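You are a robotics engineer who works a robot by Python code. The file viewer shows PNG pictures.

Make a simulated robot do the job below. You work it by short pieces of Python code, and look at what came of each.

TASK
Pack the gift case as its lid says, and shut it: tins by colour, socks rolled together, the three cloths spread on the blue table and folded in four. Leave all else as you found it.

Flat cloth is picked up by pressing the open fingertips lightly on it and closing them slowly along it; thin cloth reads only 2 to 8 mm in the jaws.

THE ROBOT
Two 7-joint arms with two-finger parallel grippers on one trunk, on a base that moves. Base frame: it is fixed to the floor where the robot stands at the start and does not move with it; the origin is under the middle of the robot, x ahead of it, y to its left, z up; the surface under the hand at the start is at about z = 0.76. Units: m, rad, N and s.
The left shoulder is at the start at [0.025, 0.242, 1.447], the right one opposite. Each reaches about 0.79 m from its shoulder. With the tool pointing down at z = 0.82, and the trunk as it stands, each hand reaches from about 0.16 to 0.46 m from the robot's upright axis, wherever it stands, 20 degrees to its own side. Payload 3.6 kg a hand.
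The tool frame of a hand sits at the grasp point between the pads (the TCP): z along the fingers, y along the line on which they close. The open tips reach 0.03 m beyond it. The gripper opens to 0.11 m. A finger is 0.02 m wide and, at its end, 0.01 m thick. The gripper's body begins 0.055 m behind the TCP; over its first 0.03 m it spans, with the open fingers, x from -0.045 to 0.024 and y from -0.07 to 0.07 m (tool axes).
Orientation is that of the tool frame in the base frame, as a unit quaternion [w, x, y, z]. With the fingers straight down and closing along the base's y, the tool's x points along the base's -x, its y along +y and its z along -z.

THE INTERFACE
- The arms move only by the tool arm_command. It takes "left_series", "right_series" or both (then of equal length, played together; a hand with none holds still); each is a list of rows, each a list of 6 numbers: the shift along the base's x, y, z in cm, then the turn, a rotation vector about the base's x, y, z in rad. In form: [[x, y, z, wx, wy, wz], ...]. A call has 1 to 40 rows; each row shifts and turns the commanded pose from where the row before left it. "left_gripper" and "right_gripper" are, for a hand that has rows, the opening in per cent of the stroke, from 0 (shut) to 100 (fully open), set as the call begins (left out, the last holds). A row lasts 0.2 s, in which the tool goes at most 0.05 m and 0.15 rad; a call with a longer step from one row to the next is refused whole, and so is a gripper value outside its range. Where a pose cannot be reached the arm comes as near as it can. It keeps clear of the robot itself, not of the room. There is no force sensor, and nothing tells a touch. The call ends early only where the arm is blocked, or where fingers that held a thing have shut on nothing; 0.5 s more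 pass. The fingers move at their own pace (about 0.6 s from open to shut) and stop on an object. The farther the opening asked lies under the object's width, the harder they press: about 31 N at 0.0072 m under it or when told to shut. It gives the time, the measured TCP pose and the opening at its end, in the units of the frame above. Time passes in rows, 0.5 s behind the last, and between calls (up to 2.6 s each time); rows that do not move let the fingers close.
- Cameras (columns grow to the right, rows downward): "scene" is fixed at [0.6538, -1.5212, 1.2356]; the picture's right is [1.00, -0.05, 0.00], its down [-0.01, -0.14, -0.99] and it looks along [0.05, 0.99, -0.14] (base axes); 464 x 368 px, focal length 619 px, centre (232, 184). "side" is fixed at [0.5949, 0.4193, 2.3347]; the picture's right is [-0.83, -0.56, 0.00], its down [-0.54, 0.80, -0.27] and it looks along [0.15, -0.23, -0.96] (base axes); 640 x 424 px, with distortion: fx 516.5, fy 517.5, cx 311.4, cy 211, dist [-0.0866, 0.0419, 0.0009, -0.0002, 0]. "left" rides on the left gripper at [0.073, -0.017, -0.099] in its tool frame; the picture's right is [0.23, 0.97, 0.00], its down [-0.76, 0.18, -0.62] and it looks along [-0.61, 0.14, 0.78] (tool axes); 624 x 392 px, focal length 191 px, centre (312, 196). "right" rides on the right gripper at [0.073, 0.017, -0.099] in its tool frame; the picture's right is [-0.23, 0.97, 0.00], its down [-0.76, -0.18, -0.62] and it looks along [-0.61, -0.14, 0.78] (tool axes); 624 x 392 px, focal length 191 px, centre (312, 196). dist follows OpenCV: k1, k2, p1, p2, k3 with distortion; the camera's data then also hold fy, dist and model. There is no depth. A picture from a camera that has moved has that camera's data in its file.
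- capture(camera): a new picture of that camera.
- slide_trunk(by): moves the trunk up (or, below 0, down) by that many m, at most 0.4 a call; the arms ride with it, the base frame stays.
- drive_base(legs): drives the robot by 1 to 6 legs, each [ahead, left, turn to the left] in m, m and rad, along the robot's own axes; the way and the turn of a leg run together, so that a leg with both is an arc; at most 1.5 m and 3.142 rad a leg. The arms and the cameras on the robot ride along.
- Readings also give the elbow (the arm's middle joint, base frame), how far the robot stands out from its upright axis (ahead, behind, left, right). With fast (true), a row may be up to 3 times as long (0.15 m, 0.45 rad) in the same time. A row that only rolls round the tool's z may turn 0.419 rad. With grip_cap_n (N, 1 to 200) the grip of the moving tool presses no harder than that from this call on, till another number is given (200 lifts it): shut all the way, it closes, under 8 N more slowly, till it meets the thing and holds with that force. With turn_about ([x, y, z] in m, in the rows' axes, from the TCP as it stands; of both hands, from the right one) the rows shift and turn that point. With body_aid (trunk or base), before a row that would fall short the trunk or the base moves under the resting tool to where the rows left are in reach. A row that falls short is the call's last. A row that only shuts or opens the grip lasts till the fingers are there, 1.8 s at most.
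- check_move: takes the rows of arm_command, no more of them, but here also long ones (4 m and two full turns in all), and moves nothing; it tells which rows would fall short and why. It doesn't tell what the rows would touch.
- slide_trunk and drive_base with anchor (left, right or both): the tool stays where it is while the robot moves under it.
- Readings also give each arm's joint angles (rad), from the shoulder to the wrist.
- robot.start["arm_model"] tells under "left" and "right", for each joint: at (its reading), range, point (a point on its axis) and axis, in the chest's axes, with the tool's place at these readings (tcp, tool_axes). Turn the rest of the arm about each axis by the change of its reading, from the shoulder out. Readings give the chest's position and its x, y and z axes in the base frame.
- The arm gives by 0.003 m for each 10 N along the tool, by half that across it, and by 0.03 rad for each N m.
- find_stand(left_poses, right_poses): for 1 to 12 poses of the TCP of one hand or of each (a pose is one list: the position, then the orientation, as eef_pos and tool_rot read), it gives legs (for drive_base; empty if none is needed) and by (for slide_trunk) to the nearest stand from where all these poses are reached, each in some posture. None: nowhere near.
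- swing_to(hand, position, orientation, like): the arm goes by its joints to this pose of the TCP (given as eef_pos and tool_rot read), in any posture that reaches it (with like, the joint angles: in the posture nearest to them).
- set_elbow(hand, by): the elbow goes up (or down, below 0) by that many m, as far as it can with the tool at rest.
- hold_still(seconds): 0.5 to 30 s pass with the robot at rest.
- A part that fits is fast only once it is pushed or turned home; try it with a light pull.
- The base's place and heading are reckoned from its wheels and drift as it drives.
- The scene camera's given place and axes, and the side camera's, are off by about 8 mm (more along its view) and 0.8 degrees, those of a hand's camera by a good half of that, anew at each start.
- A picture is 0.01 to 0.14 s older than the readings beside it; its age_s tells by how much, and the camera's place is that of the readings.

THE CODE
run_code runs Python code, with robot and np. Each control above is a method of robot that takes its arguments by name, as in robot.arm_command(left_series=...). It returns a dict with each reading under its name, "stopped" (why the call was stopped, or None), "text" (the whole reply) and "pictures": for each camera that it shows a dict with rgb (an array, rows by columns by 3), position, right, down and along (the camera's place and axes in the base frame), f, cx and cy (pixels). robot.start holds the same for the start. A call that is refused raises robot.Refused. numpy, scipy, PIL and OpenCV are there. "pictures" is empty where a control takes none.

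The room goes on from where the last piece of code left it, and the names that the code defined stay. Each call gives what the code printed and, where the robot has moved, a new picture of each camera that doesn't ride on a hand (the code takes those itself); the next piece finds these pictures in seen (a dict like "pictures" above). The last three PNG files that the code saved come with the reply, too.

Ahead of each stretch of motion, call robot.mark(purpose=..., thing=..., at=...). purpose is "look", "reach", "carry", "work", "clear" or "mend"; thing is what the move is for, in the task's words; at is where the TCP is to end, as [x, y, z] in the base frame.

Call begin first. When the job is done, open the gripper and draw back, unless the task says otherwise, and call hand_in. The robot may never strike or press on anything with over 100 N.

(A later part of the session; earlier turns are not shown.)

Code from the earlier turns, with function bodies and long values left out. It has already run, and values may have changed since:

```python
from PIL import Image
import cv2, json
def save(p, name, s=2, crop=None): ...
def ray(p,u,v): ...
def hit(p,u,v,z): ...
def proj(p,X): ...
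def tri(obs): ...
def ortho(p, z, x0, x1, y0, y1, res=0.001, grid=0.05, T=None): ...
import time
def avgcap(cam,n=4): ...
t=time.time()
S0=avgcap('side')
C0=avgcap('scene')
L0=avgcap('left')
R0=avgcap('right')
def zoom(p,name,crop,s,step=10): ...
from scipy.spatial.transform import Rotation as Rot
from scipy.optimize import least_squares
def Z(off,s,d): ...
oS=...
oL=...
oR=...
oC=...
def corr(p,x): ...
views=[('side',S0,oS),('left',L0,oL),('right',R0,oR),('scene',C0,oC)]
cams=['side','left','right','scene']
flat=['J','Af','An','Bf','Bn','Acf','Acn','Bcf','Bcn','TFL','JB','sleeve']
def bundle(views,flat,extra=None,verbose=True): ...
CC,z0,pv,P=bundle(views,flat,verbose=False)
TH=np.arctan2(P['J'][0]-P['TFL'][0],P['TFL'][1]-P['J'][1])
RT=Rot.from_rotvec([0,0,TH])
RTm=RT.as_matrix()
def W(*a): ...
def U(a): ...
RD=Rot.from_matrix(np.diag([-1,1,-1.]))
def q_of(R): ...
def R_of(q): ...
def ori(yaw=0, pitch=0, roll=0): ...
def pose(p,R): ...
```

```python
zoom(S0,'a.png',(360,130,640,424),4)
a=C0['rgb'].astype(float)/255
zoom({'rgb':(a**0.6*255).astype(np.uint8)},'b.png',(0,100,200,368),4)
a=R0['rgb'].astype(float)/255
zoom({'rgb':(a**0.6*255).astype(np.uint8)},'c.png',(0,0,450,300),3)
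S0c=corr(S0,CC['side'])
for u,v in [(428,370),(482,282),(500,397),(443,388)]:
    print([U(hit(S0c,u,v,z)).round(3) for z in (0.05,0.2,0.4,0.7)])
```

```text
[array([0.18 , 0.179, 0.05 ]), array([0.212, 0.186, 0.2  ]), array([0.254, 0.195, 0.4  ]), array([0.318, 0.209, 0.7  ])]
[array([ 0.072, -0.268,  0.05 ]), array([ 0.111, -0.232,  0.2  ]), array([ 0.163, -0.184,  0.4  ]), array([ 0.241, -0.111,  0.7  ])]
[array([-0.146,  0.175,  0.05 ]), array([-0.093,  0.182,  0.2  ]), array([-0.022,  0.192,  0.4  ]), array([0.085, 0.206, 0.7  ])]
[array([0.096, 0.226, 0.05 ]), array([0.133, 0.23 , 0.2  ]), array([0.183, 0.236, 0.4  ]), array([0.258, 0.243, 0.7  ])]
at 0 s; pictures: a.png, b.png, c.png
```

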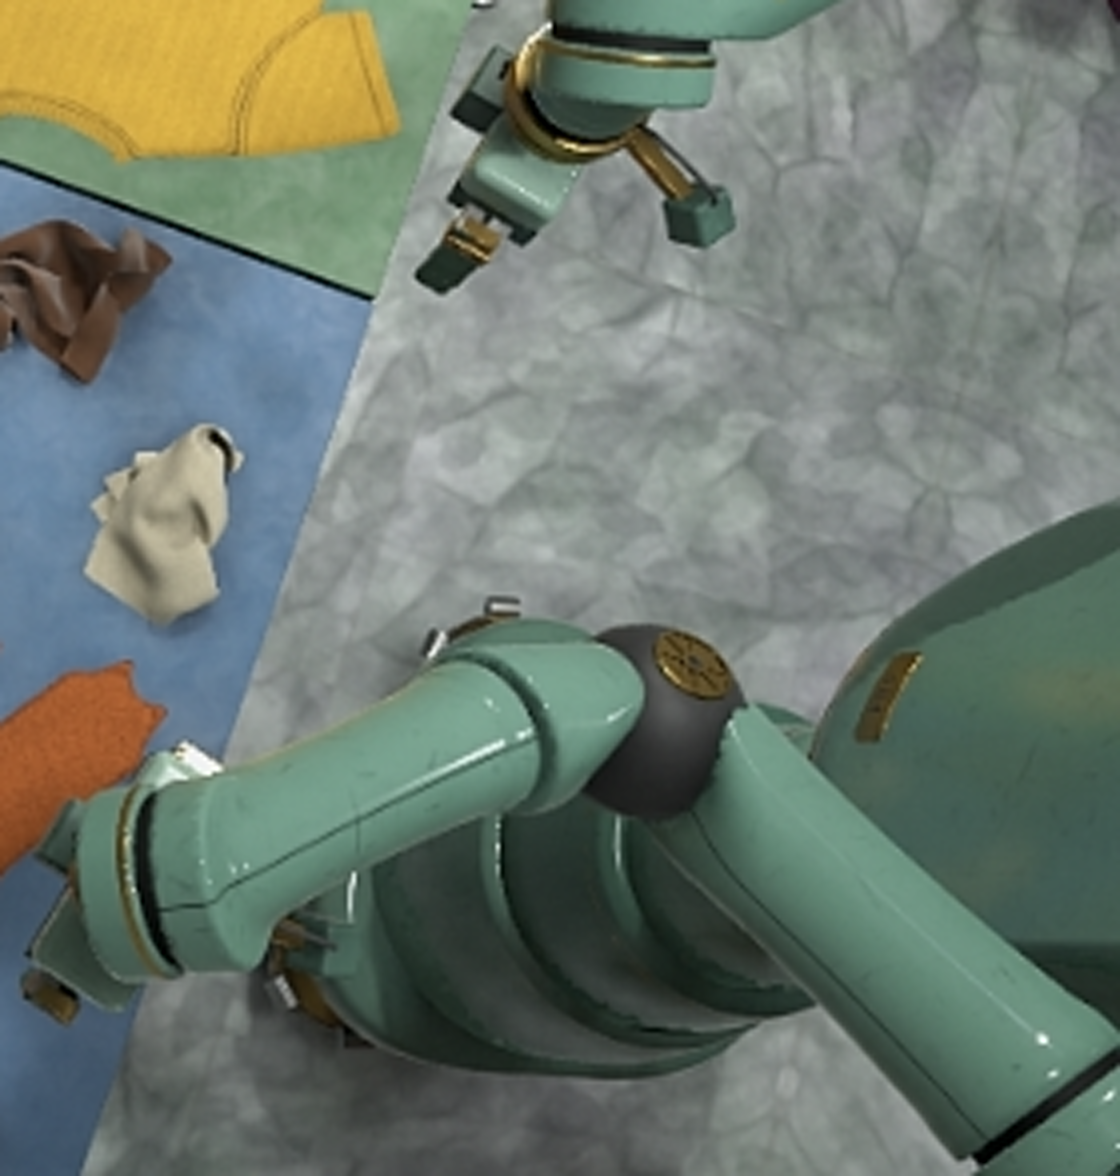

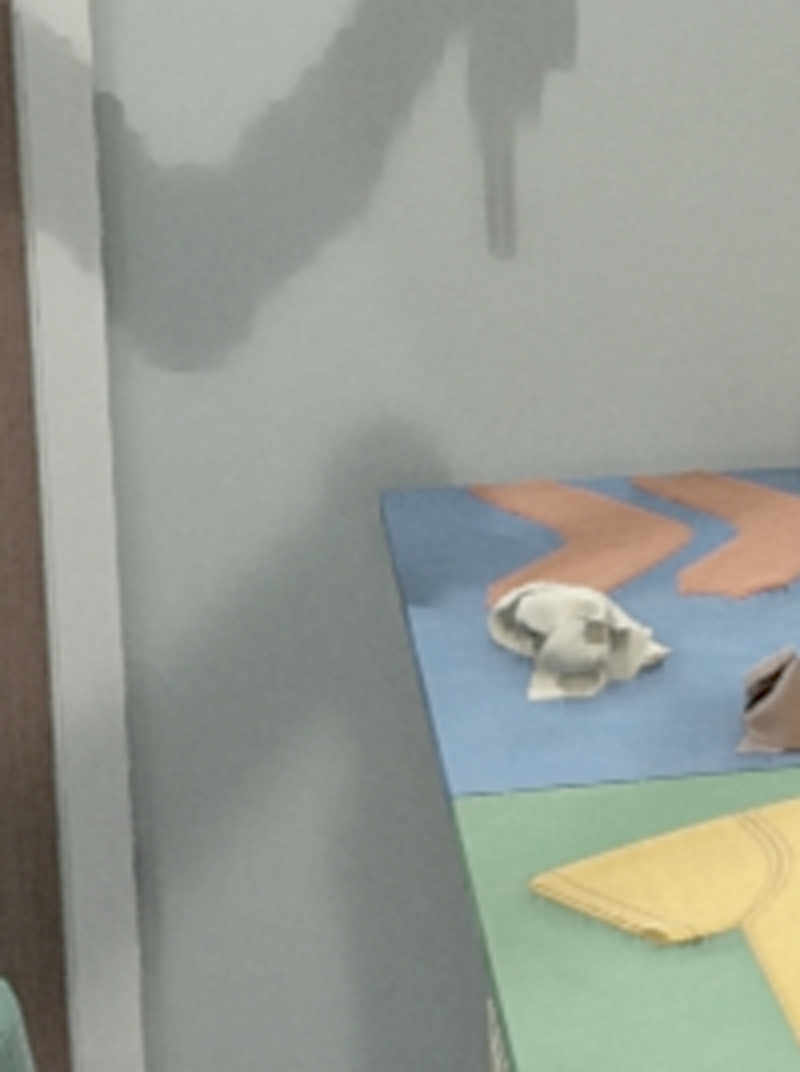

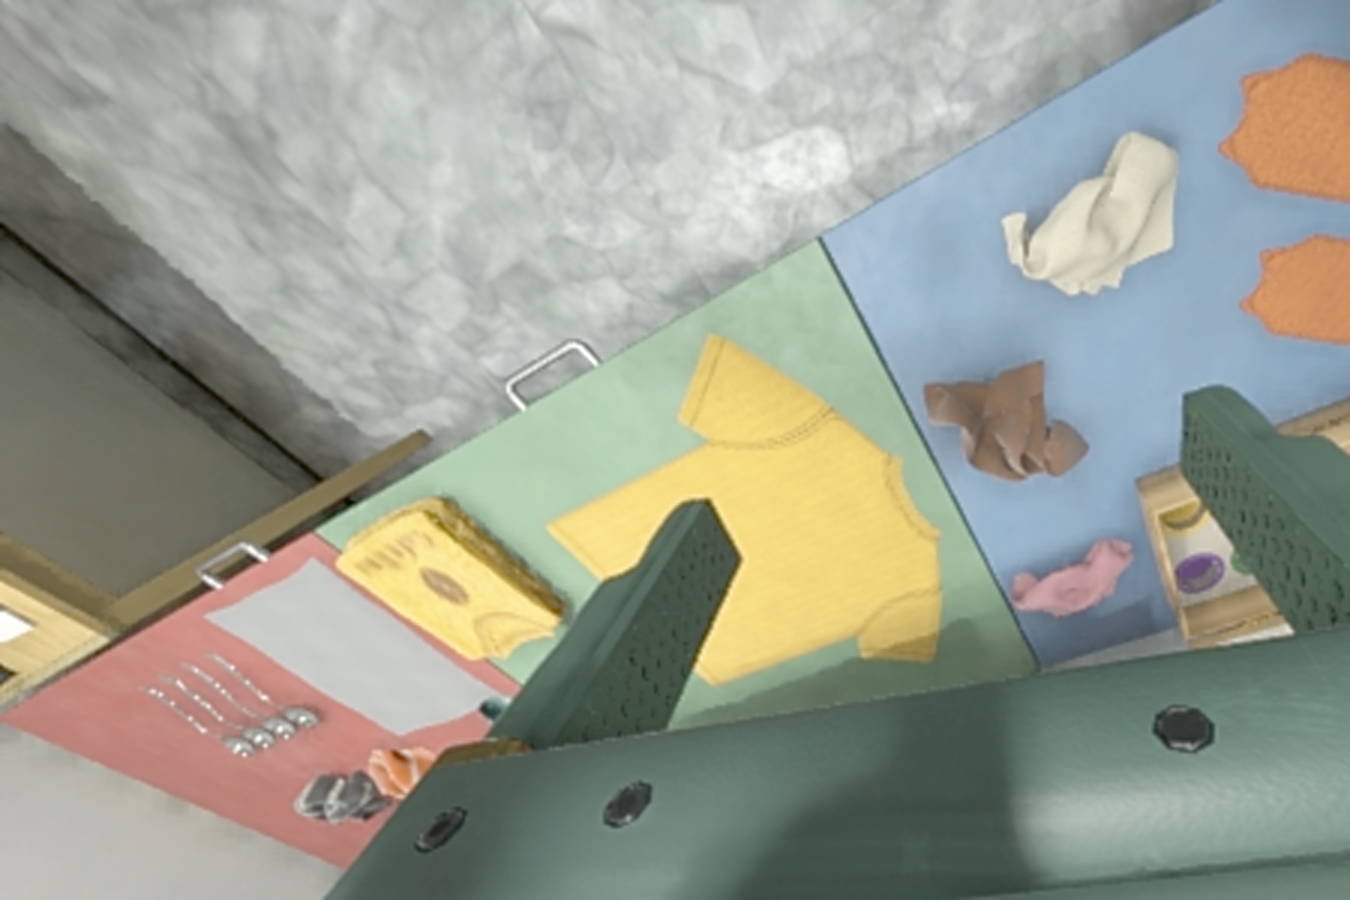

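```python
AM=robot.start['arm_model']
def rotm(a,t):
    K=np.array([[0,-a[2],a[1]],[a[2],0,-a[0]],[-a[1],a[0],0]]); return np.eye(3)+np.sin(t)*K+(1-np.cos(t))*K@K
MOD={h:dict(at=np.array(m['at']),rng=np.array(m['range']),pt=np.array(m['point']),ax=np.array(m['axis'])/np.linalg.norm(m['axis'],axis=1)[:,None],tcp=np.array(m['tcp']),R=Rot.from_matrix(np.array(m['tool_axes']).T).as_matrix()) for h,m in AM.items()}
def fk(h,q):
    m=MOD[h]; Rm=np.eye(3); t=np.zeros(3); pts=[]; axs=[]
    for i in range(7):
        p=Rm@m['pt'][i]+t; a=Rm@m['ax'][i]; pts.append(p); axs.append(a)
        Ri=rotm(a,q[i]-m['at'][i]); Rm=Ri@Rm; t=Ri@(t-p)+p
    return Rm@m['tcp']+t, Rm@m['R'], np.array(pts), np.array(axs)
def jac(p,pts,axs): return np.vstack([np.cross(axs,p-pts).T,axs.T])
def ik(h,p,Rm,q0,n=60,margin=0.03):
    q=np.array(q0,float); rg=MOD[h]['rng']; lo=rg[:,0]+margin; hi=rg[:,1]-margin
    for it in range(n):
        pp,RR,pts,axs=fk(h,q)
        e=np.r_[p-pp,0.25*Rot.from_matrix(Rm@RR.T).as_rotvec()]
        if np.linalg.norm(e)<2e-4: break
        J=jac(pp,pts,axs); J[3:]*=0.25
        free=np.ones(7,bool)
        for k in range(3):
            Jf=J*free; dq=Jf.T@np.linalg.solve(Jf@Jf.T+2e-4*np.eye(6),e)
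            bad=((q<=lo+1e-6)&(dq<0))|((q>=hi-1e-6)&(dq>0))
            if not bad.any(): break
            free&=~bad
        s=np.abs(dq).max()
        if s>0.4: dq*=0.4/s
        q=np.clip(q+dq,lo,hi)
    return q,np.linalg.norm(e)
for h in('left','right'):
    m=MOD[h]; print(h,np.linalg.norm(np.diff(np.vstack([m['pt'],m['tcp']]),axis=0),axis=1).round(3),[round(float(m['ax'][i]@m['ax'][i+1]),2) for i in range(6)])
    rs=np.random.default_rng(0); best=0
    for k in range(3000):
        q=rs.uniform(m['rng'][:,0],m['rng'][:,1]); q[3]=rs.uniform(0.035,0.5)
        _,_,pts,_=fk(h,q); best=max(best,np.linalg.norm(pts[5]-pts[1]))
    print('wrist reach',best)
L0c=corr(L0,CC['left']);R0c=corr(R0,CC['right']);C0c=corr(C0,CC['scene']);S0c=corr(S0,CC['side'])
def hitU(p,u,v,z): return U(hit(p,u,v,z)).round(4)
def hitplane(p,u,v,ax,val):
    o,d=ray(p,u,v); o=U(o); d=U(d); return (o+d*(val-o[ax])/d[ax]).round(4)
print('floor/wall left',hitU(L0c,80+1125/4,10,0))
print('room corner',U(tri([(C0c,80+783/4,90+50/4),(S0c,140+20/4,84+1116/4)])[0]), hitplane(C0c,80+783/4,90+50/4,1,0.49),hitplane(C0c,80+783/4,90+50/4,1,0.52),hitplane(S0c,140+20/4,84+1116/4,1,0.49))
print('lid L',[hitplane(S0c,*oS['lidL'],1,0.438)],'lid R',hitplane(S0c,*oS['lidR'],1,-0.095))
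for px in [(665,365),(767,122),(368,259),(484,22)]: print('shelf',hitU(S0c,140+px[0]/4,84+px[1]/4,1.102))
for px in [(860,135),(490,5)]: print('shelf2',hitU(S0c,140+px[0]/4,84+px[1]/4,1.11))
print('chest front',[hitU(S0c,563,317,z) for z in(1.1,1.2,1.3,1.4)])
for px in [(484,850),(605,850),(375,880)]: print('column',[hitU(S0c,360+px[0]/4,130+px[1]/4,z) for z in(0.3,0.45,0.6,0.75,0.9)])
Image.fromarray(ortho(S0c,0.7855,0.76,1.03,-0.13,0.14,res=0.0003,grid=0.02,T=W)).save('a.png')
Image.fromarray(ortho(S0c,1.164,0.82,1.08,-0.32,-0.08,res=0.0003,grid=0.02,T=W)).save('b.png')
```

```text
left [0.068 0.094 0.22  0.097 0.196 0.055 0.135] [0.0, -0.0, 0.0, 0.0, 0.5, 0.5]
wrist reach 0.6027660939786172
right [0.068 0.094 0.22  0.097 0.196 0.055 0.135] [0.0, 0.0, -0.0, 0.0, 0.5, 0.5]
wrist reach 0.6028359511585543
floor/wall left [0.3098 0.4807 0.    ]
room corner [1.02671716 0.44455668 1.15525563] [1.0609 0.49   1.1573] [1.0715 0.52   1.1562] [1.0938 0.49   0.8598]
lid L [array([1.0354, 0.438 , 1.0619])] lid R [ 1.0376 -0.095   1.0496]
shelf [ 0.8431 -0.1112  1.102 ]
shelf [ 0.8429 -0.2932  1.102 ]
shelf [ 1.049  -0.1085  1.102 ]
shelf [ 1.0459 -0.293   1.102 ]
shelf2 [ 0.7819 -0.3031  1.11  ]
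shelf2 [ 1.0447 -0.3024  1.11  ]
chest front [array([ 0.1347, -0.0048,  1.1   ]), array([0.1776, 0.0186, 1.2   ]), array([0.2205, 0.0421, 1.3   ]), array([0.2634, 0.0655, 1.4   ])]
column [array([0.0719, 0.019 , 0.3   ]), array([0.1157, 0.0387, 0.45  ]), array([0.1595, 0.0583, 0.6   ]), array([0.2033, 0.078 , 0.75  ]), array([0.2471, 0.0976, 0.9   ])]
column [array([-0.0401, -0.0234,  0.3   ]), array([ 0.0119, -0.0007,  0.45  ]), array([0.0639, 0.0221, 0.6   ]), array([0.1159, 0.0449, 0.75  ]), array([0.1679, 0.0676, 0.9   ])]
column [array([0.1632, 0.0841, 0.3   ]), array([0.2003, 0.099 , 0.45  ]), array([0.2374, 0.1138, 0.6   ]), array([0.2745, 0.1287, 0.75  ]), array([0.3116, 0.1436, 0.9   ])]
at 0 s; pictures: a.png, b.png
```

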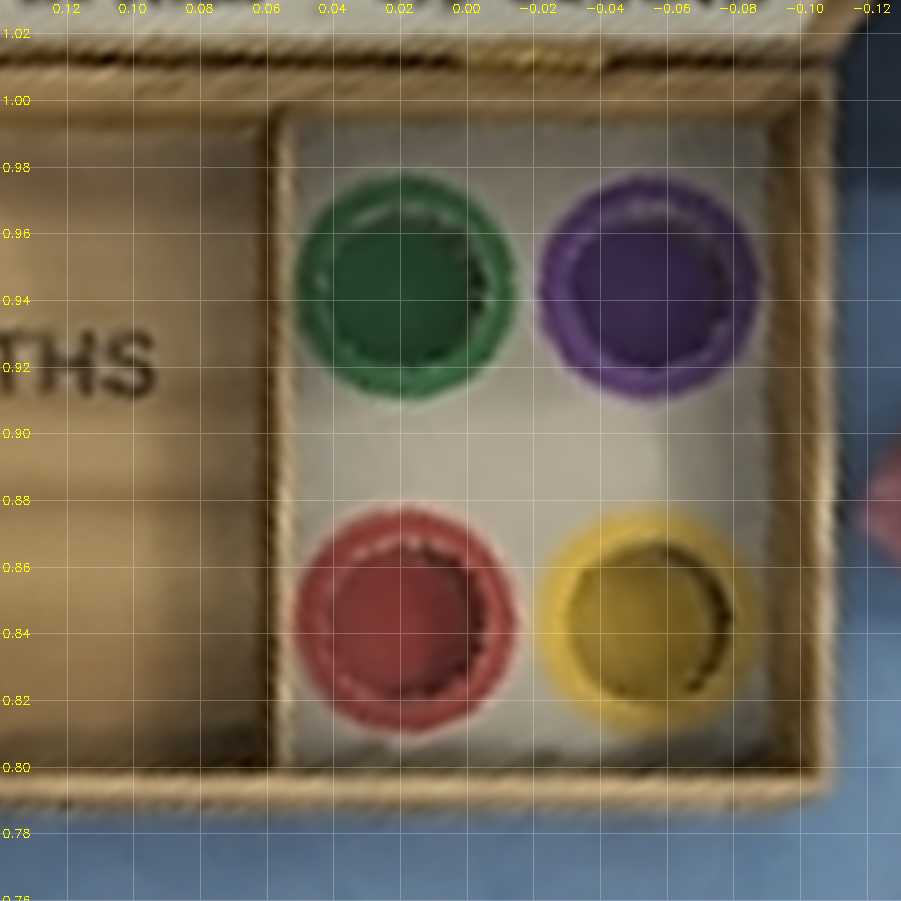

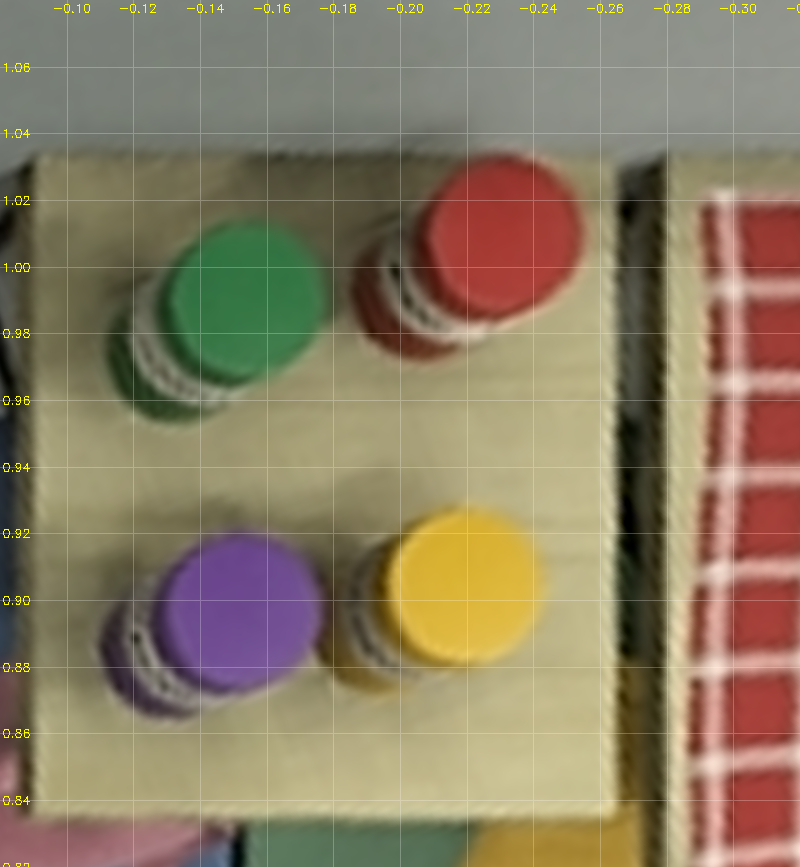

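```python
_proj=proj
def ortho(p,z,x0,x1,y0,y1,res=0.001,grid=0.05,T=W):
    xs=np.arange(x1,x0,-res)-res/2; ys=np.arange(y1,y0,-res)-res/2
    X,Y=np.meshgrid(xs,ys,indexing='ij')
    Pp=np.stack([X.ravel(),Y.ravel(),np.full(X.size,z)],1)
    if T is not None: Pp=T(Pp)
    uv=(proj(p,Pp)-0.5).astype(np.float32)
    im=cv2.remap(np.ascontiguousarray(p['rgb']),uv[:,0].reshape(X.shape),uv[:,1].reshape(X.shape),cv2.INTER_CUBIC)
    if grid:
        ov=im.copy()
        for x in np.arange(np.ceil(x0/grid)*grid,x1,grid):
            r=int(round((x1-x)/res)); cv2.line(ov,(0,r),(im.shape[1],r),(255,255,255),1)
        for y in np.arange(np.ceil(y0/grid)*grid,y1,grid):
            c=int(round((y1-y)/res)); cv2.line(ov,(c,0),(c,im.shape[0]),(255,255,255),1)
        im=cv2.addWeighted(im,0.8,ov,0.2,0)
        for x in np.arange(np.ceil(x0/grid)*grid,x1,grid):
            r=int(round((x1-x)/res)); cv2.putText(im,'%.2f'%x,(2,r+4),0,0.4,(255,255,0),1)
        for y in np.arange(np.ceil(y0/grid)*grid,y1,grid):
            c=int(round((y1-y)/res)); cv2.putText(im,'%.2f'%y,(c-15,12),0,0.4,(255,255,0),1)
    return im
def tocam(p,pos,q):
    Rm=R_of(q).as_matrix(); c=dict(p); c['position']=Rm.T@(p['position']-np.array(pos))
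    for k in('right','down','along'): c[k]=Rm.T@p[k]
    return c
st=robot.start
LT=tocam(L0,st['left_eef_pos'],st['left_tool_rot']); RTc=tocam(R0,st['right_eef_pos'],st['right_tool_rot'])
print({k:LT[k].round(4) for k in('position','right','down','along')})
def hp(p,u,v,ax,val):
    o,d=ray(p,u,v); return (o+d*(val-o[ax])/d[ax]).round(4)
for px in [(300,417),(935,517),(197,525),(1005,625),(215,548),(985,632)]: print(px,hp(LT,px[0]/2,px[1]/2,0,0.024),hp(LT,px[0]/2,px[1]/2,2,-0.055))
for px in [(475,277),(445,272),(420,303),(393,307),(297,395),(772,342),(790,345),(820,390),(837,395),(910,500),(797,493),(410,428)]: print(px,hp(LT,px[0]/2,px[1]/2,0,0.01))
for px in [(475,320),(753,380)]: print(px,hp(LT,px[0]/2,px[1]/2,0,-0.01))
zoom(L0,'a.png',(80,110,300,280),6); zoom(L0,'b.png',(340,150,540,330),6); zoom(C0,'c.png',(60,0,180,90),10);
```

```text
{'position': array([ 0.0733, -0.017 , -0.0988]), 'right': array([2.295e-01, 9.734e-01, 9.000e-04]), 'down': array([-0.7616,  0.1802, -0.6225]), 'along': array([-0.6061,  0.1421,  0.7827])}
(300, 417) [ 0.024  -0.0559 -0.0559] [ 0.023  -0.0566 -0.055 ]
(935, 517) [ 0.024   0.0563 -0.0561] [ 0.0228  0.0581 -0.055 ]
(197, 525) [ 0.024  -0.0555 -0.0741] [-0.0141 -0.0854 -0.055 ]
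(1005, 625) [ 0.024   0.0546 -0.0751] [-0.0179  0.1155 -0.055 ]
(215, 548) [ 0.024  -0.052  -0.0764] [-0.0232 -0.0855 -0.055 ]
(985, 632) [ 0.024   0.0498 -0.0765] [-0.0235  0.114  -0.055 ]
(475, 277) [ 0.01   -0.0565  0.0327]
(445, 272) [ 0.01   -0.0663  0.0316]
(420, 303) [ 0.01   -0.0651  0.0076]
(393, 307) [ 0.01   -0.0704  0.0024]
(297, 395) [ 0.01   -0.0709 -0.038 ]
(772, 342) [0.01   0.0581 0.0322]
(790, 345) [0.01   0.0662 0.033 ]
(820, 390) [0.01   0.0667 0.0039]
(837, 395) [0.01   0.0727 0.0029]
(910, 500) [ 0.01    0.0728 -0.0396]
(797, 493) [ 0.01    0.0397 -0.0432]
(410, 428) [ 0.01   -0.0472 -0.042 ]
(475, 320) [-0.01   -0.0579  0.0369]
(753, 380) [-0.01    0.0597  0.0336]
at 0 s; pictures: a.png, b.png, c.png
```

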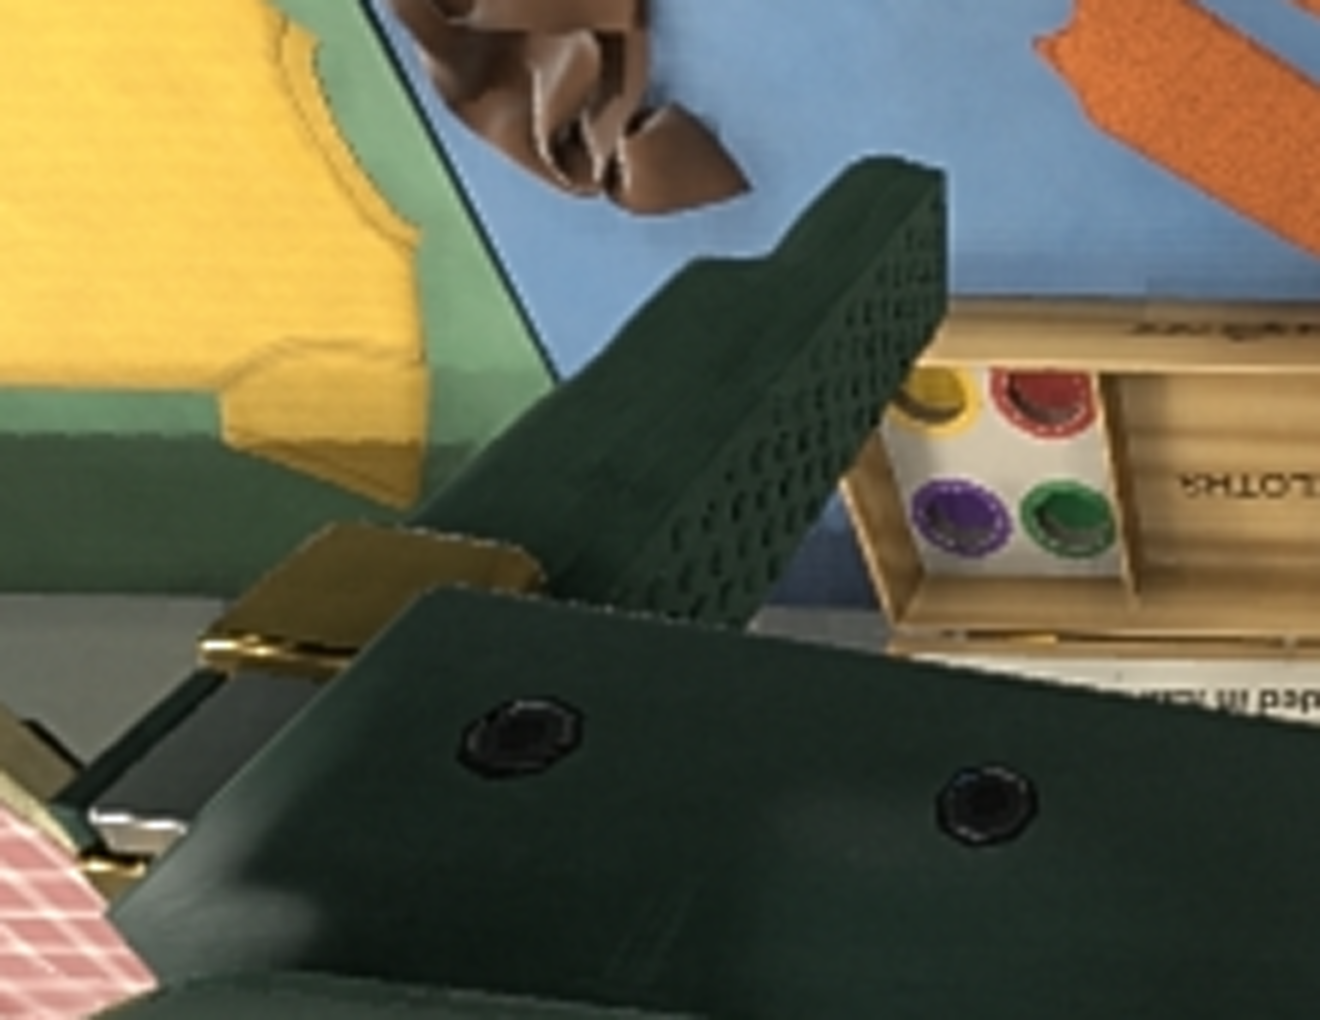

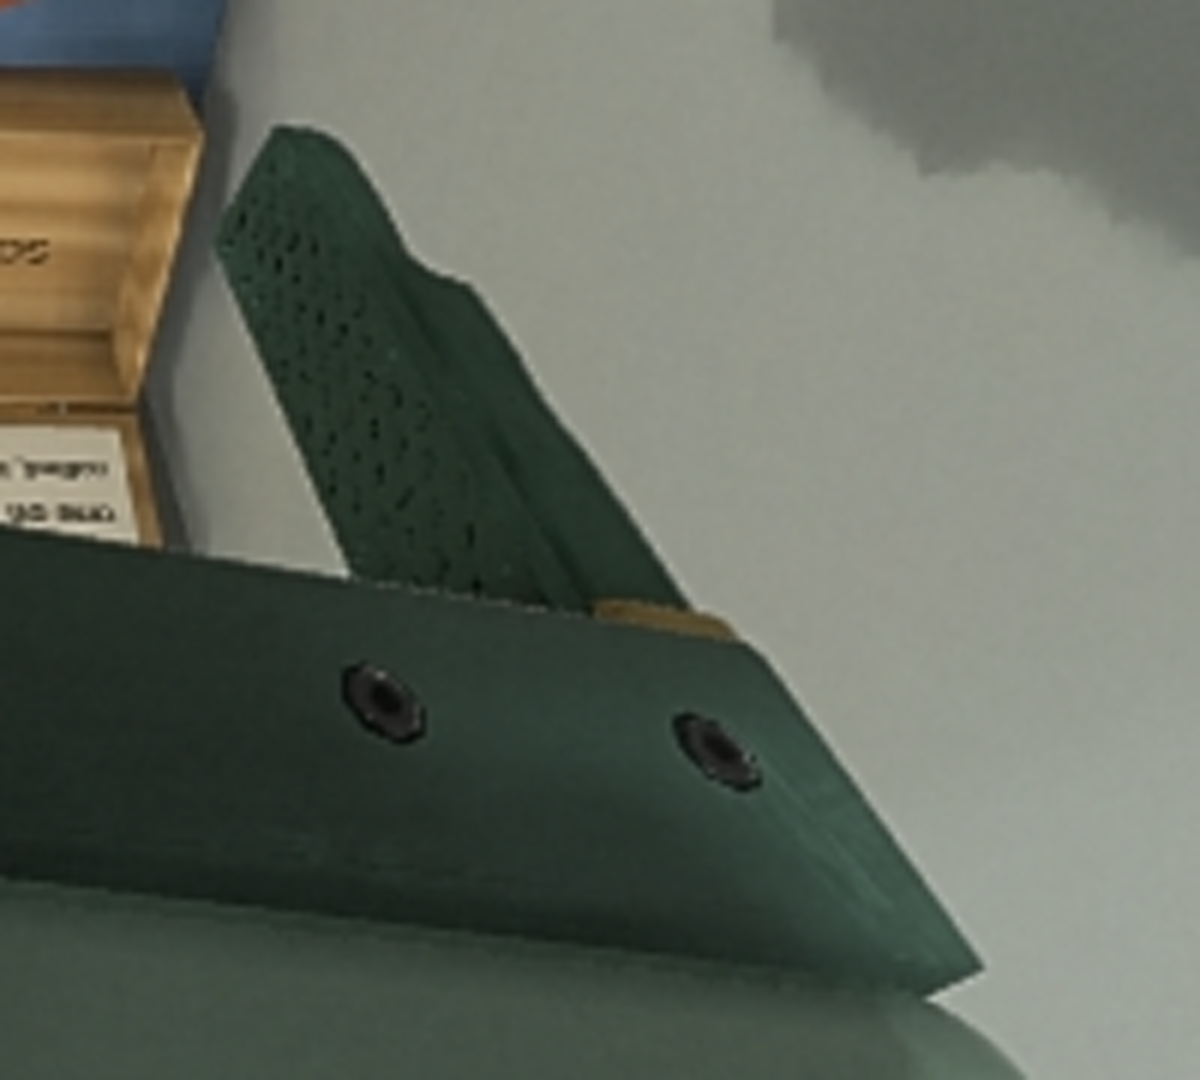

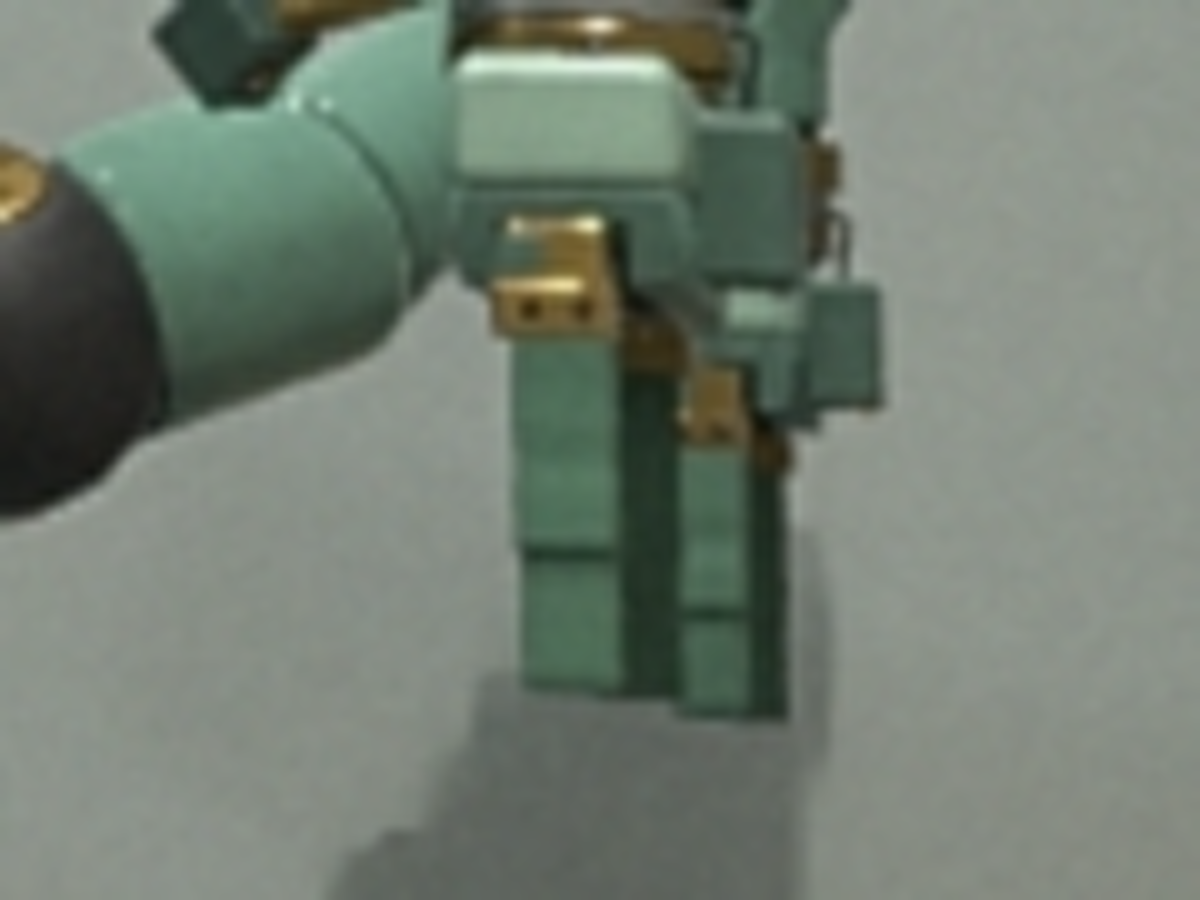

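```python
TIN={'P':(0.894,-0.151),'G':(0.9876,-0.153),'Y':(0.902,-0.2178),'R':(1.008,-0.2297)}
HOLE={'P':(0.941,-0.054),'G':(0.9415,0.0183),'Y':(0.8423,-0.0535),'R':(0.8423,0.0188)}
def oriU(*a): return (RT.inv()*ori(*a)).as_matrix()
def chestU(ub,vb,psi,zs):
    Rc=Rot.from_euler('z',psi,degrees=True).as_matrix()@Rot.from_euler('y',0.0133*-1).as_matrix()
    return np.array([ub,vb,zs])+Rc@[0.005,0,0],Rc
def sim(h,stand,poses,q0,step=0.04):
    c,Rc=chestU(*stand); q=np.array(q0); out=[]
    for p,Rm in poses:
        p0,R0_,_,_=fk(h,q); p1=Rc.T@(np.array(p)-c); R1=Rc.T@Rm
        w=Rot.from_matrix(R1@R0_.T).as_rotvec(); n=int(max(np.linalg.norm(p1-p0)/step,np.linalg.norm(w)/0.15))+1
        em=0
        for i in range(1,n+1):
            q,e=ik(h,p0+(p1-p0)*i/n,Rot.from_rotvec(w*i/n).as_matrix()@R0_,q,n=25); em=max(em,e)
        pts=fk(h,q)[2]@Rc.T+c
        out.append((em,q.copy(),pts))
    return out
print(np.array(robot.start['chest axes']))
def tinposes(th,ap,ah):
    ps=[]
    for k in 'PGYR':
        Rp=oriU(ap[k],th); Rh=oriU(ah[k],th)
        ps+=[(np.r_[TIN[k],1.21]-0.015*Rp[:,2],Rp),(np.r_[TIN[k],1.148]-0.015*Rp[:,2],Rp),(np.r_[HOLE[k][0]-0.02,-0.02,1.18]-0.015*Rh[:,2],Rh),(np.r_[HOLE[k],0.815]-0.015*Rh[:,2],Rh),(np.r_[HOLE[k][0]-0.02,-0.02,1.2]-0.015*Rh[:,2],Rh)]
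    return ps
q0=robot.start['left_joint angles']
for th in(25,35):
  for stand in [(0.2,-0.02,-50,1.17),(0.2,-0.02,-65,1.17),(0.2,-0.02,-80,1.17)]:
    o=sim('left',stand,tinposes(th,dict(P=-45,G=-45,Y=-45,R=-35),dict(P=-70,G=-60,Y=-75,R=-70)),q0)
    print(th,stand,[round(x[0],3) for x in o]); print('   q4',[round(x[1][3],2) for x in o]); print('  ',o[3][1].round(2),o[3][2][3].round(2),o[16][1].round(2),o[16][2][3].round(2))
```

```text
[[ 0.9999  0.     -0.0133]
 [ 0.      1.      0.    ]
 [ 0.0133  0.      0.9999]]
25 (0.2, -0.02, -50, 1.17) [np.float64(0.0), np.float64(0.0), np.float64(0.0), np.float64(0.0), np.float64(0.0), np.float64(0.005), np.float64(0.0), np.float64(0.0), np.float64(0.0), np.float64(0.0), np.float64(0.0), np.float64(0.0), np.float64(0.0), np.float64(0.0), np.float64(0.0), np.float64(0.055), np.float64(0.036), np.float64(0.131), np.float64(0.127), np.float64(0.125)]
   q4 [np.float64(1.19), np.float64(1.35), np.float64(1.18), np.float64(1.07), np.float64(1.13), np.float64(0.19), np.float64(0.63), np.float64(1.26), np.float64(1.21), np.float64(1.21), np.float64(0.91), np.float64(1.09), np.float64(1.66), np.float64(1.6), np.float64(1.62), np.float64(0.06), np.float64(0.06), np.float64(0.06), np.float64(0.06), np.float64(0.06)]
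   [1.   0.16 1.33 1.07 2.04 1.88 1.02] [ 0.63 -0.03  1.02] [1.81 0.33 0.45 0.06 2.2  1.65 2.51] [ 0.66 -0.02  1.27]
25 (0.2, -0.02, -65, 1.17) [np.float64(0.0), np.float64(0.0), np.float64(0.0), np.float64(0.0), np.float64(0.0), np.float64(0.0), np.float64(0.0), np.float64(0.0), np.float64(0.0), np.float64(0.0), np.float64(0.0), np.float64(0.0), np.float64(0.0), np.float64(0.0), np.float64(0.0), np.float64(0.002), np.float64(0.0), np.float64(0.0), np.float64(0.0), np.float64(0.0)]
   q4 [np.float64(1.46), np.float64(1.6), np.float64(1.37), np.float64(1.31), np.float64(1.32), np.float64(0.89), np.float64(1.08), np.float64(1.44), np.float64(1.38), np.float64(1.39), np.float64(1.28), np.float64(1.42), np.float64(1.8), np.float64(1.76), np.float64(1.76), np.float64(0.19), np.float64(0.68), np.float64(1.83), np.float64(1.79), np.float64(1.79)]
   [0.95 0.35 1.59 1.31 1.91 2.06 0.74] [ 0.65 -0.09  1.01] [1.54 0.54 0.47 0.68 1.97 2.18 2.07] [ 0.7  -0.1   1.19]
25 (0.2, -0.02, -80, 1.17) [np.float64(0.004), np.float64(0.0), np.float64(0.0), np.float64(0.0), np.float64(0.0), np.float64(0.0), np.float64(0.0), np.float64(0.0), np.float64(0.0), np.float64(0.0), np.float64(0.0), np.float64(0.0), np.float64(0.0), np.float64(0.0), np.float64(0.0), np.float64(0.0), np.float64(0.0), np.float64(0.0), np.float64(0.0), np.float64(0.0)]
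   q4 [np.float64(1.6), np.float64(1.74), np.float64(1.42), np.float64(1.38), np.float64(1.37), np.float64(1.11), np.float64(1.26), np.float64(1.49), np.float64(1.41), np.float64(1.44), np.float64(1.48), np.float64(1.61), np.float64(1.83), np.float64(1.82), np.float64(1.78), np.float64(0.84), np.float64(1.03), np.float64(1.86), np.float64(1.8), np.float64(1.81)]
   [1.11 0.7  2.01 1.38 1.65 1.93 0.47] [ 0.69 -0.15  1.06] [1.29 0.88 0.53 1.03 1.84 2.6  1.7 ] [ 0.72 -0.14  1.15]
35 (0.2, -0.02, -50, 1.17) [np.float64(0.0), np.float64(0.0), np.float64(0.0), np.float64(0.0), np.float64(0.0), np.float64(0.0), np.float64(0.0), np.float64(0.0), np.float64(0.0), np.float64(0.0), np.float64(0.0), np.float64(0.0), np.float64(0.0), np.float64(0.0), np.float64(0.0), np.float64(0.026), np.float64(0.0), np.float64(0.0), np.float64(0.0), np.float64(0.0)]
   q4 [np.float64(1.41), np.float64(1.53), np.float64(1.31), np.float64(1.13), np.float64(1.26), np.float64(0.8), np.float64(0.98), np.float64(1.4), np.float64(1.27), np.float64(1.36), np.float64(1.19), np.float64(1.33), np.float64(1.75), np.float64(1.62), np.float64(1.71), np.float64(0.38), np.float64(0.39), np.float64(1.79), np.float64(1.69), np.float64(1.75)]
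   [1.01 0.16 1.46 1.13 2.15 1.89 0.89] [ 0.63 -0.03  1.02] [1.65 0.26 0.57 0.39 2.12 1.66 2.42] [ 0.66 -0.05  1.22]
35 (0.2, -0.02, -65, 1.17) [np.float64(0.0), np.float64(0.0), np.float64(0.0), np.float64(0.0), np.float64(0.0), np.float64(0.0), np.float64(0.0), np.float64(0.0), np.float64(0.0), np.float64(0.0), np.float64(0.0), np.float64(0.0), np.float64(0.0), np.float64(0.0), np.float64(0.0), np.float64(0.0), np.float64(0.0), np.float64(0.0), np.float64(0.0), np.float64(0.0)]
   q4 [np.float64(1.64), np.float64(1.76), np.float64(1.46), np.float64(1.34), np.float64(1.42), np.float64(1.16), np.float64(1.3), np.float64(1.56), np.float64(1.41), np.float64(1.51), np.float64(1.48), np.float64(1.61), np.float64(1.86), np.float64(1.77), np.float64(1.82), np.float64(0.86), np.float64(1.03), np.float64(1.9), np.float64(1.78), np.float64(1.86)]
   [1.03 0.38 1.77 1.34 1.95 2.04 0.58] [ 0.66 -0.1   1.02] [1.37 0.46 0.58 1.03 2.01 2.15 2.  ] [ 0.68 -0.12  1.14]
35 (0.2, -0.02, -80, 1.17) [np.float64(0.005), np.float64(0.0), np.float64(0.0), np.float64(0.0), np.float64(0.0), np.float64(0.0), np.float64(0.0), np.float64(0.0), np.float64(0.0), np.float64(0.0), np.float64(0.0), np.float64(0.0), np.float64(0.0), np.float64(0.0), np.float64(0.0), np.float64(0.0), np.float64(0.0), np.float64(0.0), np.float64(0.0), np.float64(0.0)]
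   q4 [np.float64(1.76), np.float64(1.88), np.float64(1.48), np.float64(1.39), np.float64(1.44), np.float64(1.31), np.float64(1.44), np.float64(1.58), np.float64(1.42), np.float64(1.54), np.float64(1.65), np.float64(1.77), np.float64(1.87), np.float64(1.8), np.float64(1.83), np.float64(1.13), np.float64(1.28), np.float64(1.91), np.float64(1.77), np.float64(1.87)]
   [1.22 0.81 2.16 1.39 1.65 1.9  0.3 ] [ 0.71 -0.14  1.09] [1.16 0.78 0.7  1.28 1.93 2.47 1.73] [ 0.71 -0.16  1.11]
at 0 s; pictures: none, as the robot has not moved
```

```python
np.set_printoptions(precision=4,suppress=True,linewidth=170)
def chestU(ub,vb,psi,zs):
    Rc=Rot.from_euler('z',psi,degrees=True).as_matrix()@Rot.from_euler('y',0.0133).as_matrix()
    return np.array([ub,vb,zs])+Rc@[0.005,0,0],Rc
ST=robot.start
def virt_check(h,stand,poses):
    c,Rc=chestU(*stand); c0=np.array(ST['chest position']); Rc0=np.array(ST['chest axes']).T
    p=np.array(ST[h+'_eef_pos']); Rm=R_of(ST[h+'_tool_rot']).as_matrix(); rows=[]
    for pp,RR in poses:
        p1=c0+Rc0@Rc.T@(np.array(pp)-c); R1=Rc0@Rc.T@RR
        rows.append(list(map(float,np.r_[(p1-p)*100,Rot.from_matrix(R1@Rm.T).as_rotvec()]))); p,Rm=p1,R1
    return robot.check_move(**{h+'_series':rows})
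ps=tinposes(32,dict(P=-45,G=-45,Y=-45,R=-35),dict(P=-70,G=-60,Y=-75,R=-70))
r=virt_check('left',(0.195,-0.02,-68,1.17),ps[:10]); print(r['text']); print(r.keys())
r=virt_check('left',(0.195,-0.02,-68,1.17),ps[10:]); print(r['text'])
print([hitU(S0c,637,120,z) for z in(0,0.3,0.6,0.9)])
```

```text
every row is in reach
dict_keys(['stopped', 'text', 'every row is in reach', 'pictures'])
every row is in reach
[array([-0.4618, -1.3639,  0.    ]), array([-0.3172, -1.1527,  0.3   ]), array([-0.1725, -0.9415,  0.6   ]), array([-0.0278, -0.7303,  0.9   ])]
at 0 s; pictures: scene, side
```

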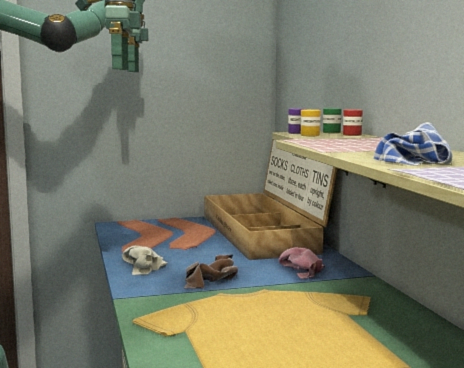

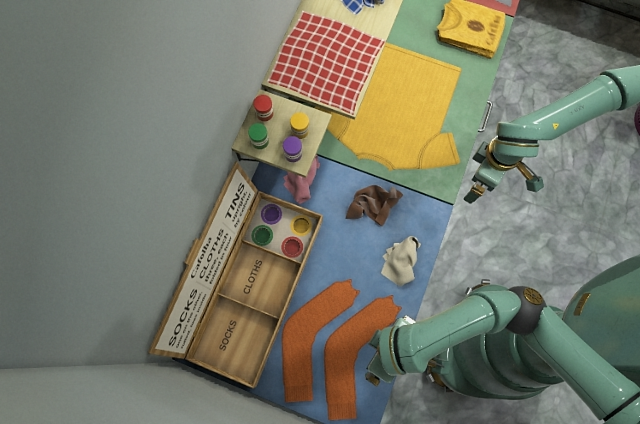

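```python
def upd(r,show=True):
    global ST
    ST=r
    if r.get('stopped'): print('STOPPED:',r['stopped'])
    if show: state()
    return r
def pU(h): return U(ST[h+'_eef_pos'])
def RU(h): return RTm.T@R_of(ST[h+'_tool_rot']).as_matrix()
def state():
    b=ST['robot x, y, heading']
    print('t',ST['time'],'base',U([b[0],b[1],0])[:2],round(np.degrees(b[2]-TH),1),'chest',U(ST['chest position']),'out',ST['stands out'])
    for h in('left','right'): print(' ',h,pU(h),'z',RU(h)[:,2].round(2),'y',RU(h)[:,1].round(2),'open',ST[h+'_opening'],'elbow',U(ST[h+'_elbow']).round(2),'q',np.round(ST[h+'_joint angles'],2))
def mark(purpose,thing,at): robot.mark(purpose=purpose,thing=thing,at=[round(float(x),4) for x in W(at)])
def leg_to(ub,vb,psi):
    x,y,a=ST['robot x, y, heading']; t=W(ub,vb,0)[:2]-[x,y]
    d=np.array([np.cos(a)*t[0]+np.sin(a)*t[1],-np.sin(a)*t[0]+np.cos(a)*t[1]]); th=TH+np.radians(psi)-a
    if abs(th)>1e-4:
        V=np.array([[np.sin(th),-(1-np.cos(th))],[1-np.cos(th),np.sin(th)]])/th; d=np.linalg.solve(V,d)
    return [float(d[0]),float(d[1]),float(th)]
leg=leg_to(0.195,-0.02,-68); print(leg)
mark('reach','purple tin',(0.89,-0.145,1.16))
t=time.time(); r=upd(robot.drive_base(legs=[leg])); print(time.time()-t); print(r['text'])
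```

```text
[0.16666454247257162, 0.11701759302817445, -0.9678529320530798]
t 3.0 base [ 0.1934 -0.0128] -67.7 chest [ 0.1966 -0.0212  1.4474] out [0.54, 0.32, 0.41, 0.4]
  left [ 0.6891 -0.3232  1.2847] z [ 0.  0. -1.] y [0.92 0.39 0.  ] open 0.1101 elbow [ 0.44 -0.25  1.35] q [ 1.18 -0.4   0.9   1.61  0.67  2.86  0.87]
  right [ 0.2881 -0.5086  1.2861] z [-0.01 -0.01 -1.  ] y [ 0.92  0.38 -0.01] open 0.1101 elbow [ 0.01 -0.44  1.51] q [ 1.83  0.37 -1.84  1.45 -1.85  1.71 -2.63]
2.1435673236846924
time: 3.0
left_eef_pos: [0.7422, -0.1688, 1.2847]
left_tool_rot: [0.001, 0.462, 0.887, 0.001]
left_opening: 0.1101
left_joint angles: [1.185, -0.403, 0.895, 1.611, 0.67, 2.857, 0.874]
left_elbow: [0.4821, -0.1461, 1.3489]
right_eef_pos: [0.39, -0.4354, 1.2861]
right_tool_rot: [-0.001, 0.464, 0.886, -0.005]
right_opening: 0.1101
right_joint angles: [1.829, 0.372, -1.845, 1.452, -1.85, 1.712, -2.634]
right_elbow: [0.1039, -0.4242, 1.513]
trunk travel left (down, up): [-0.561, 0.202]
robot x, y, heading: [0.1917, 0.0288, -0.966]
stands out: [0.54, 0.32, 0.41, 0.4]
chest position: [0.1966, 0.0212, 1.4474]
chest axes: [[0.5681, -0.8229, -0.0129], [0.8229, 0.5682, 0.0], [0.0074, -0.0106, 0.9999]]
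at 3 s; pictures: scene, side
```

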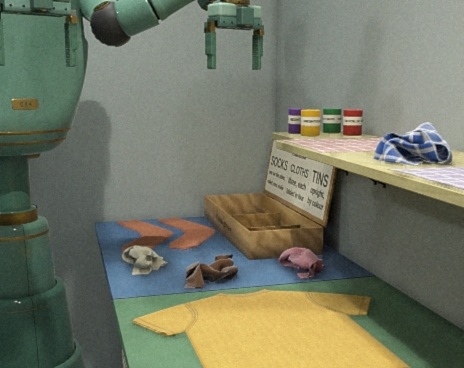

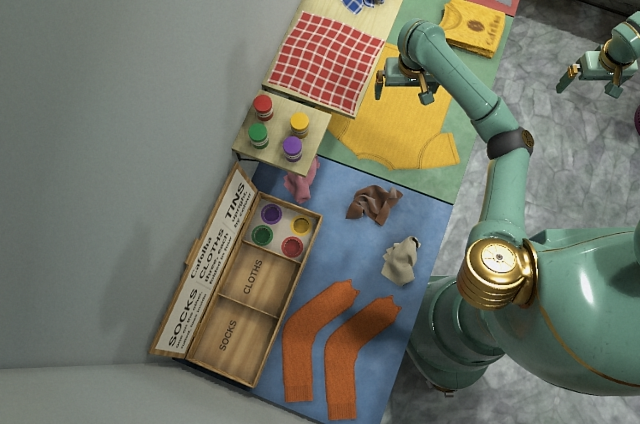

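```python
print([hitplane(C0c,u,v,1,-0.02) for u,v in[(87,60),(72,125),(62,143),(30,180),(52,235),(68,300)]])
t=time.time(); r=upd(robot.slide_trunk(by=-0.277,anchor='left')); print(time.time()-t); print(r['chest axes'],r['trunk travel left (down, up)'])
def cap(cam,n=2):
    p=avgcap(cam,n); p['st']=ST; return p
L1=cap('left'); save(L1,'l.png',2)
```

```text
[array([ 0.3859, -0.02  ,  1.2836]), array([ 0.3437, -0.02  ,  1.1236]), array([ 0.3177, -0.02  ,  1.079 ]), array([ 0.237 , -0.02  ,  0.9885]), array([ 0.2835, -0.02  ,  0.8445]), array([ 0.316 , -0.02  ,  0.6679])]
t 4.0 base [ 0.1934 -0.0128] -67.7 chest [ 0.197  -0.0216  1.4384] out [0.54, 0.32, 0.41, 0.4]
  left [ 0.6895 -0.3233  1.285 ] z [ 0.  0. -1.] y [0.92 0.39 0.  ] open 0.1101 elbow [ 0.44 -0.25  1.35] q [ 1.22 -0.41  0.91  1.61  0.64  2.86  0.86]
  right [ 0.2881 -0.5083  1.2759] z [-0.01 -0.01 -1.  ] y [ 0.92  0.38 -0.01] open 0.1101 elbow [ 0.01 -0.44  1.5 ] q [ 1.82  0.38 -1.84  1.46 -1.86  1.72 -2.63]
0.7312734127044678
[[0.5681, -0.8228, -0.0146], [0.8229, 0.5681, -0.0001], [0.0084, -0.012, 0.9999]] [-0.55, 0.213]
at 4 s; pictures: scene, side, l.png
```

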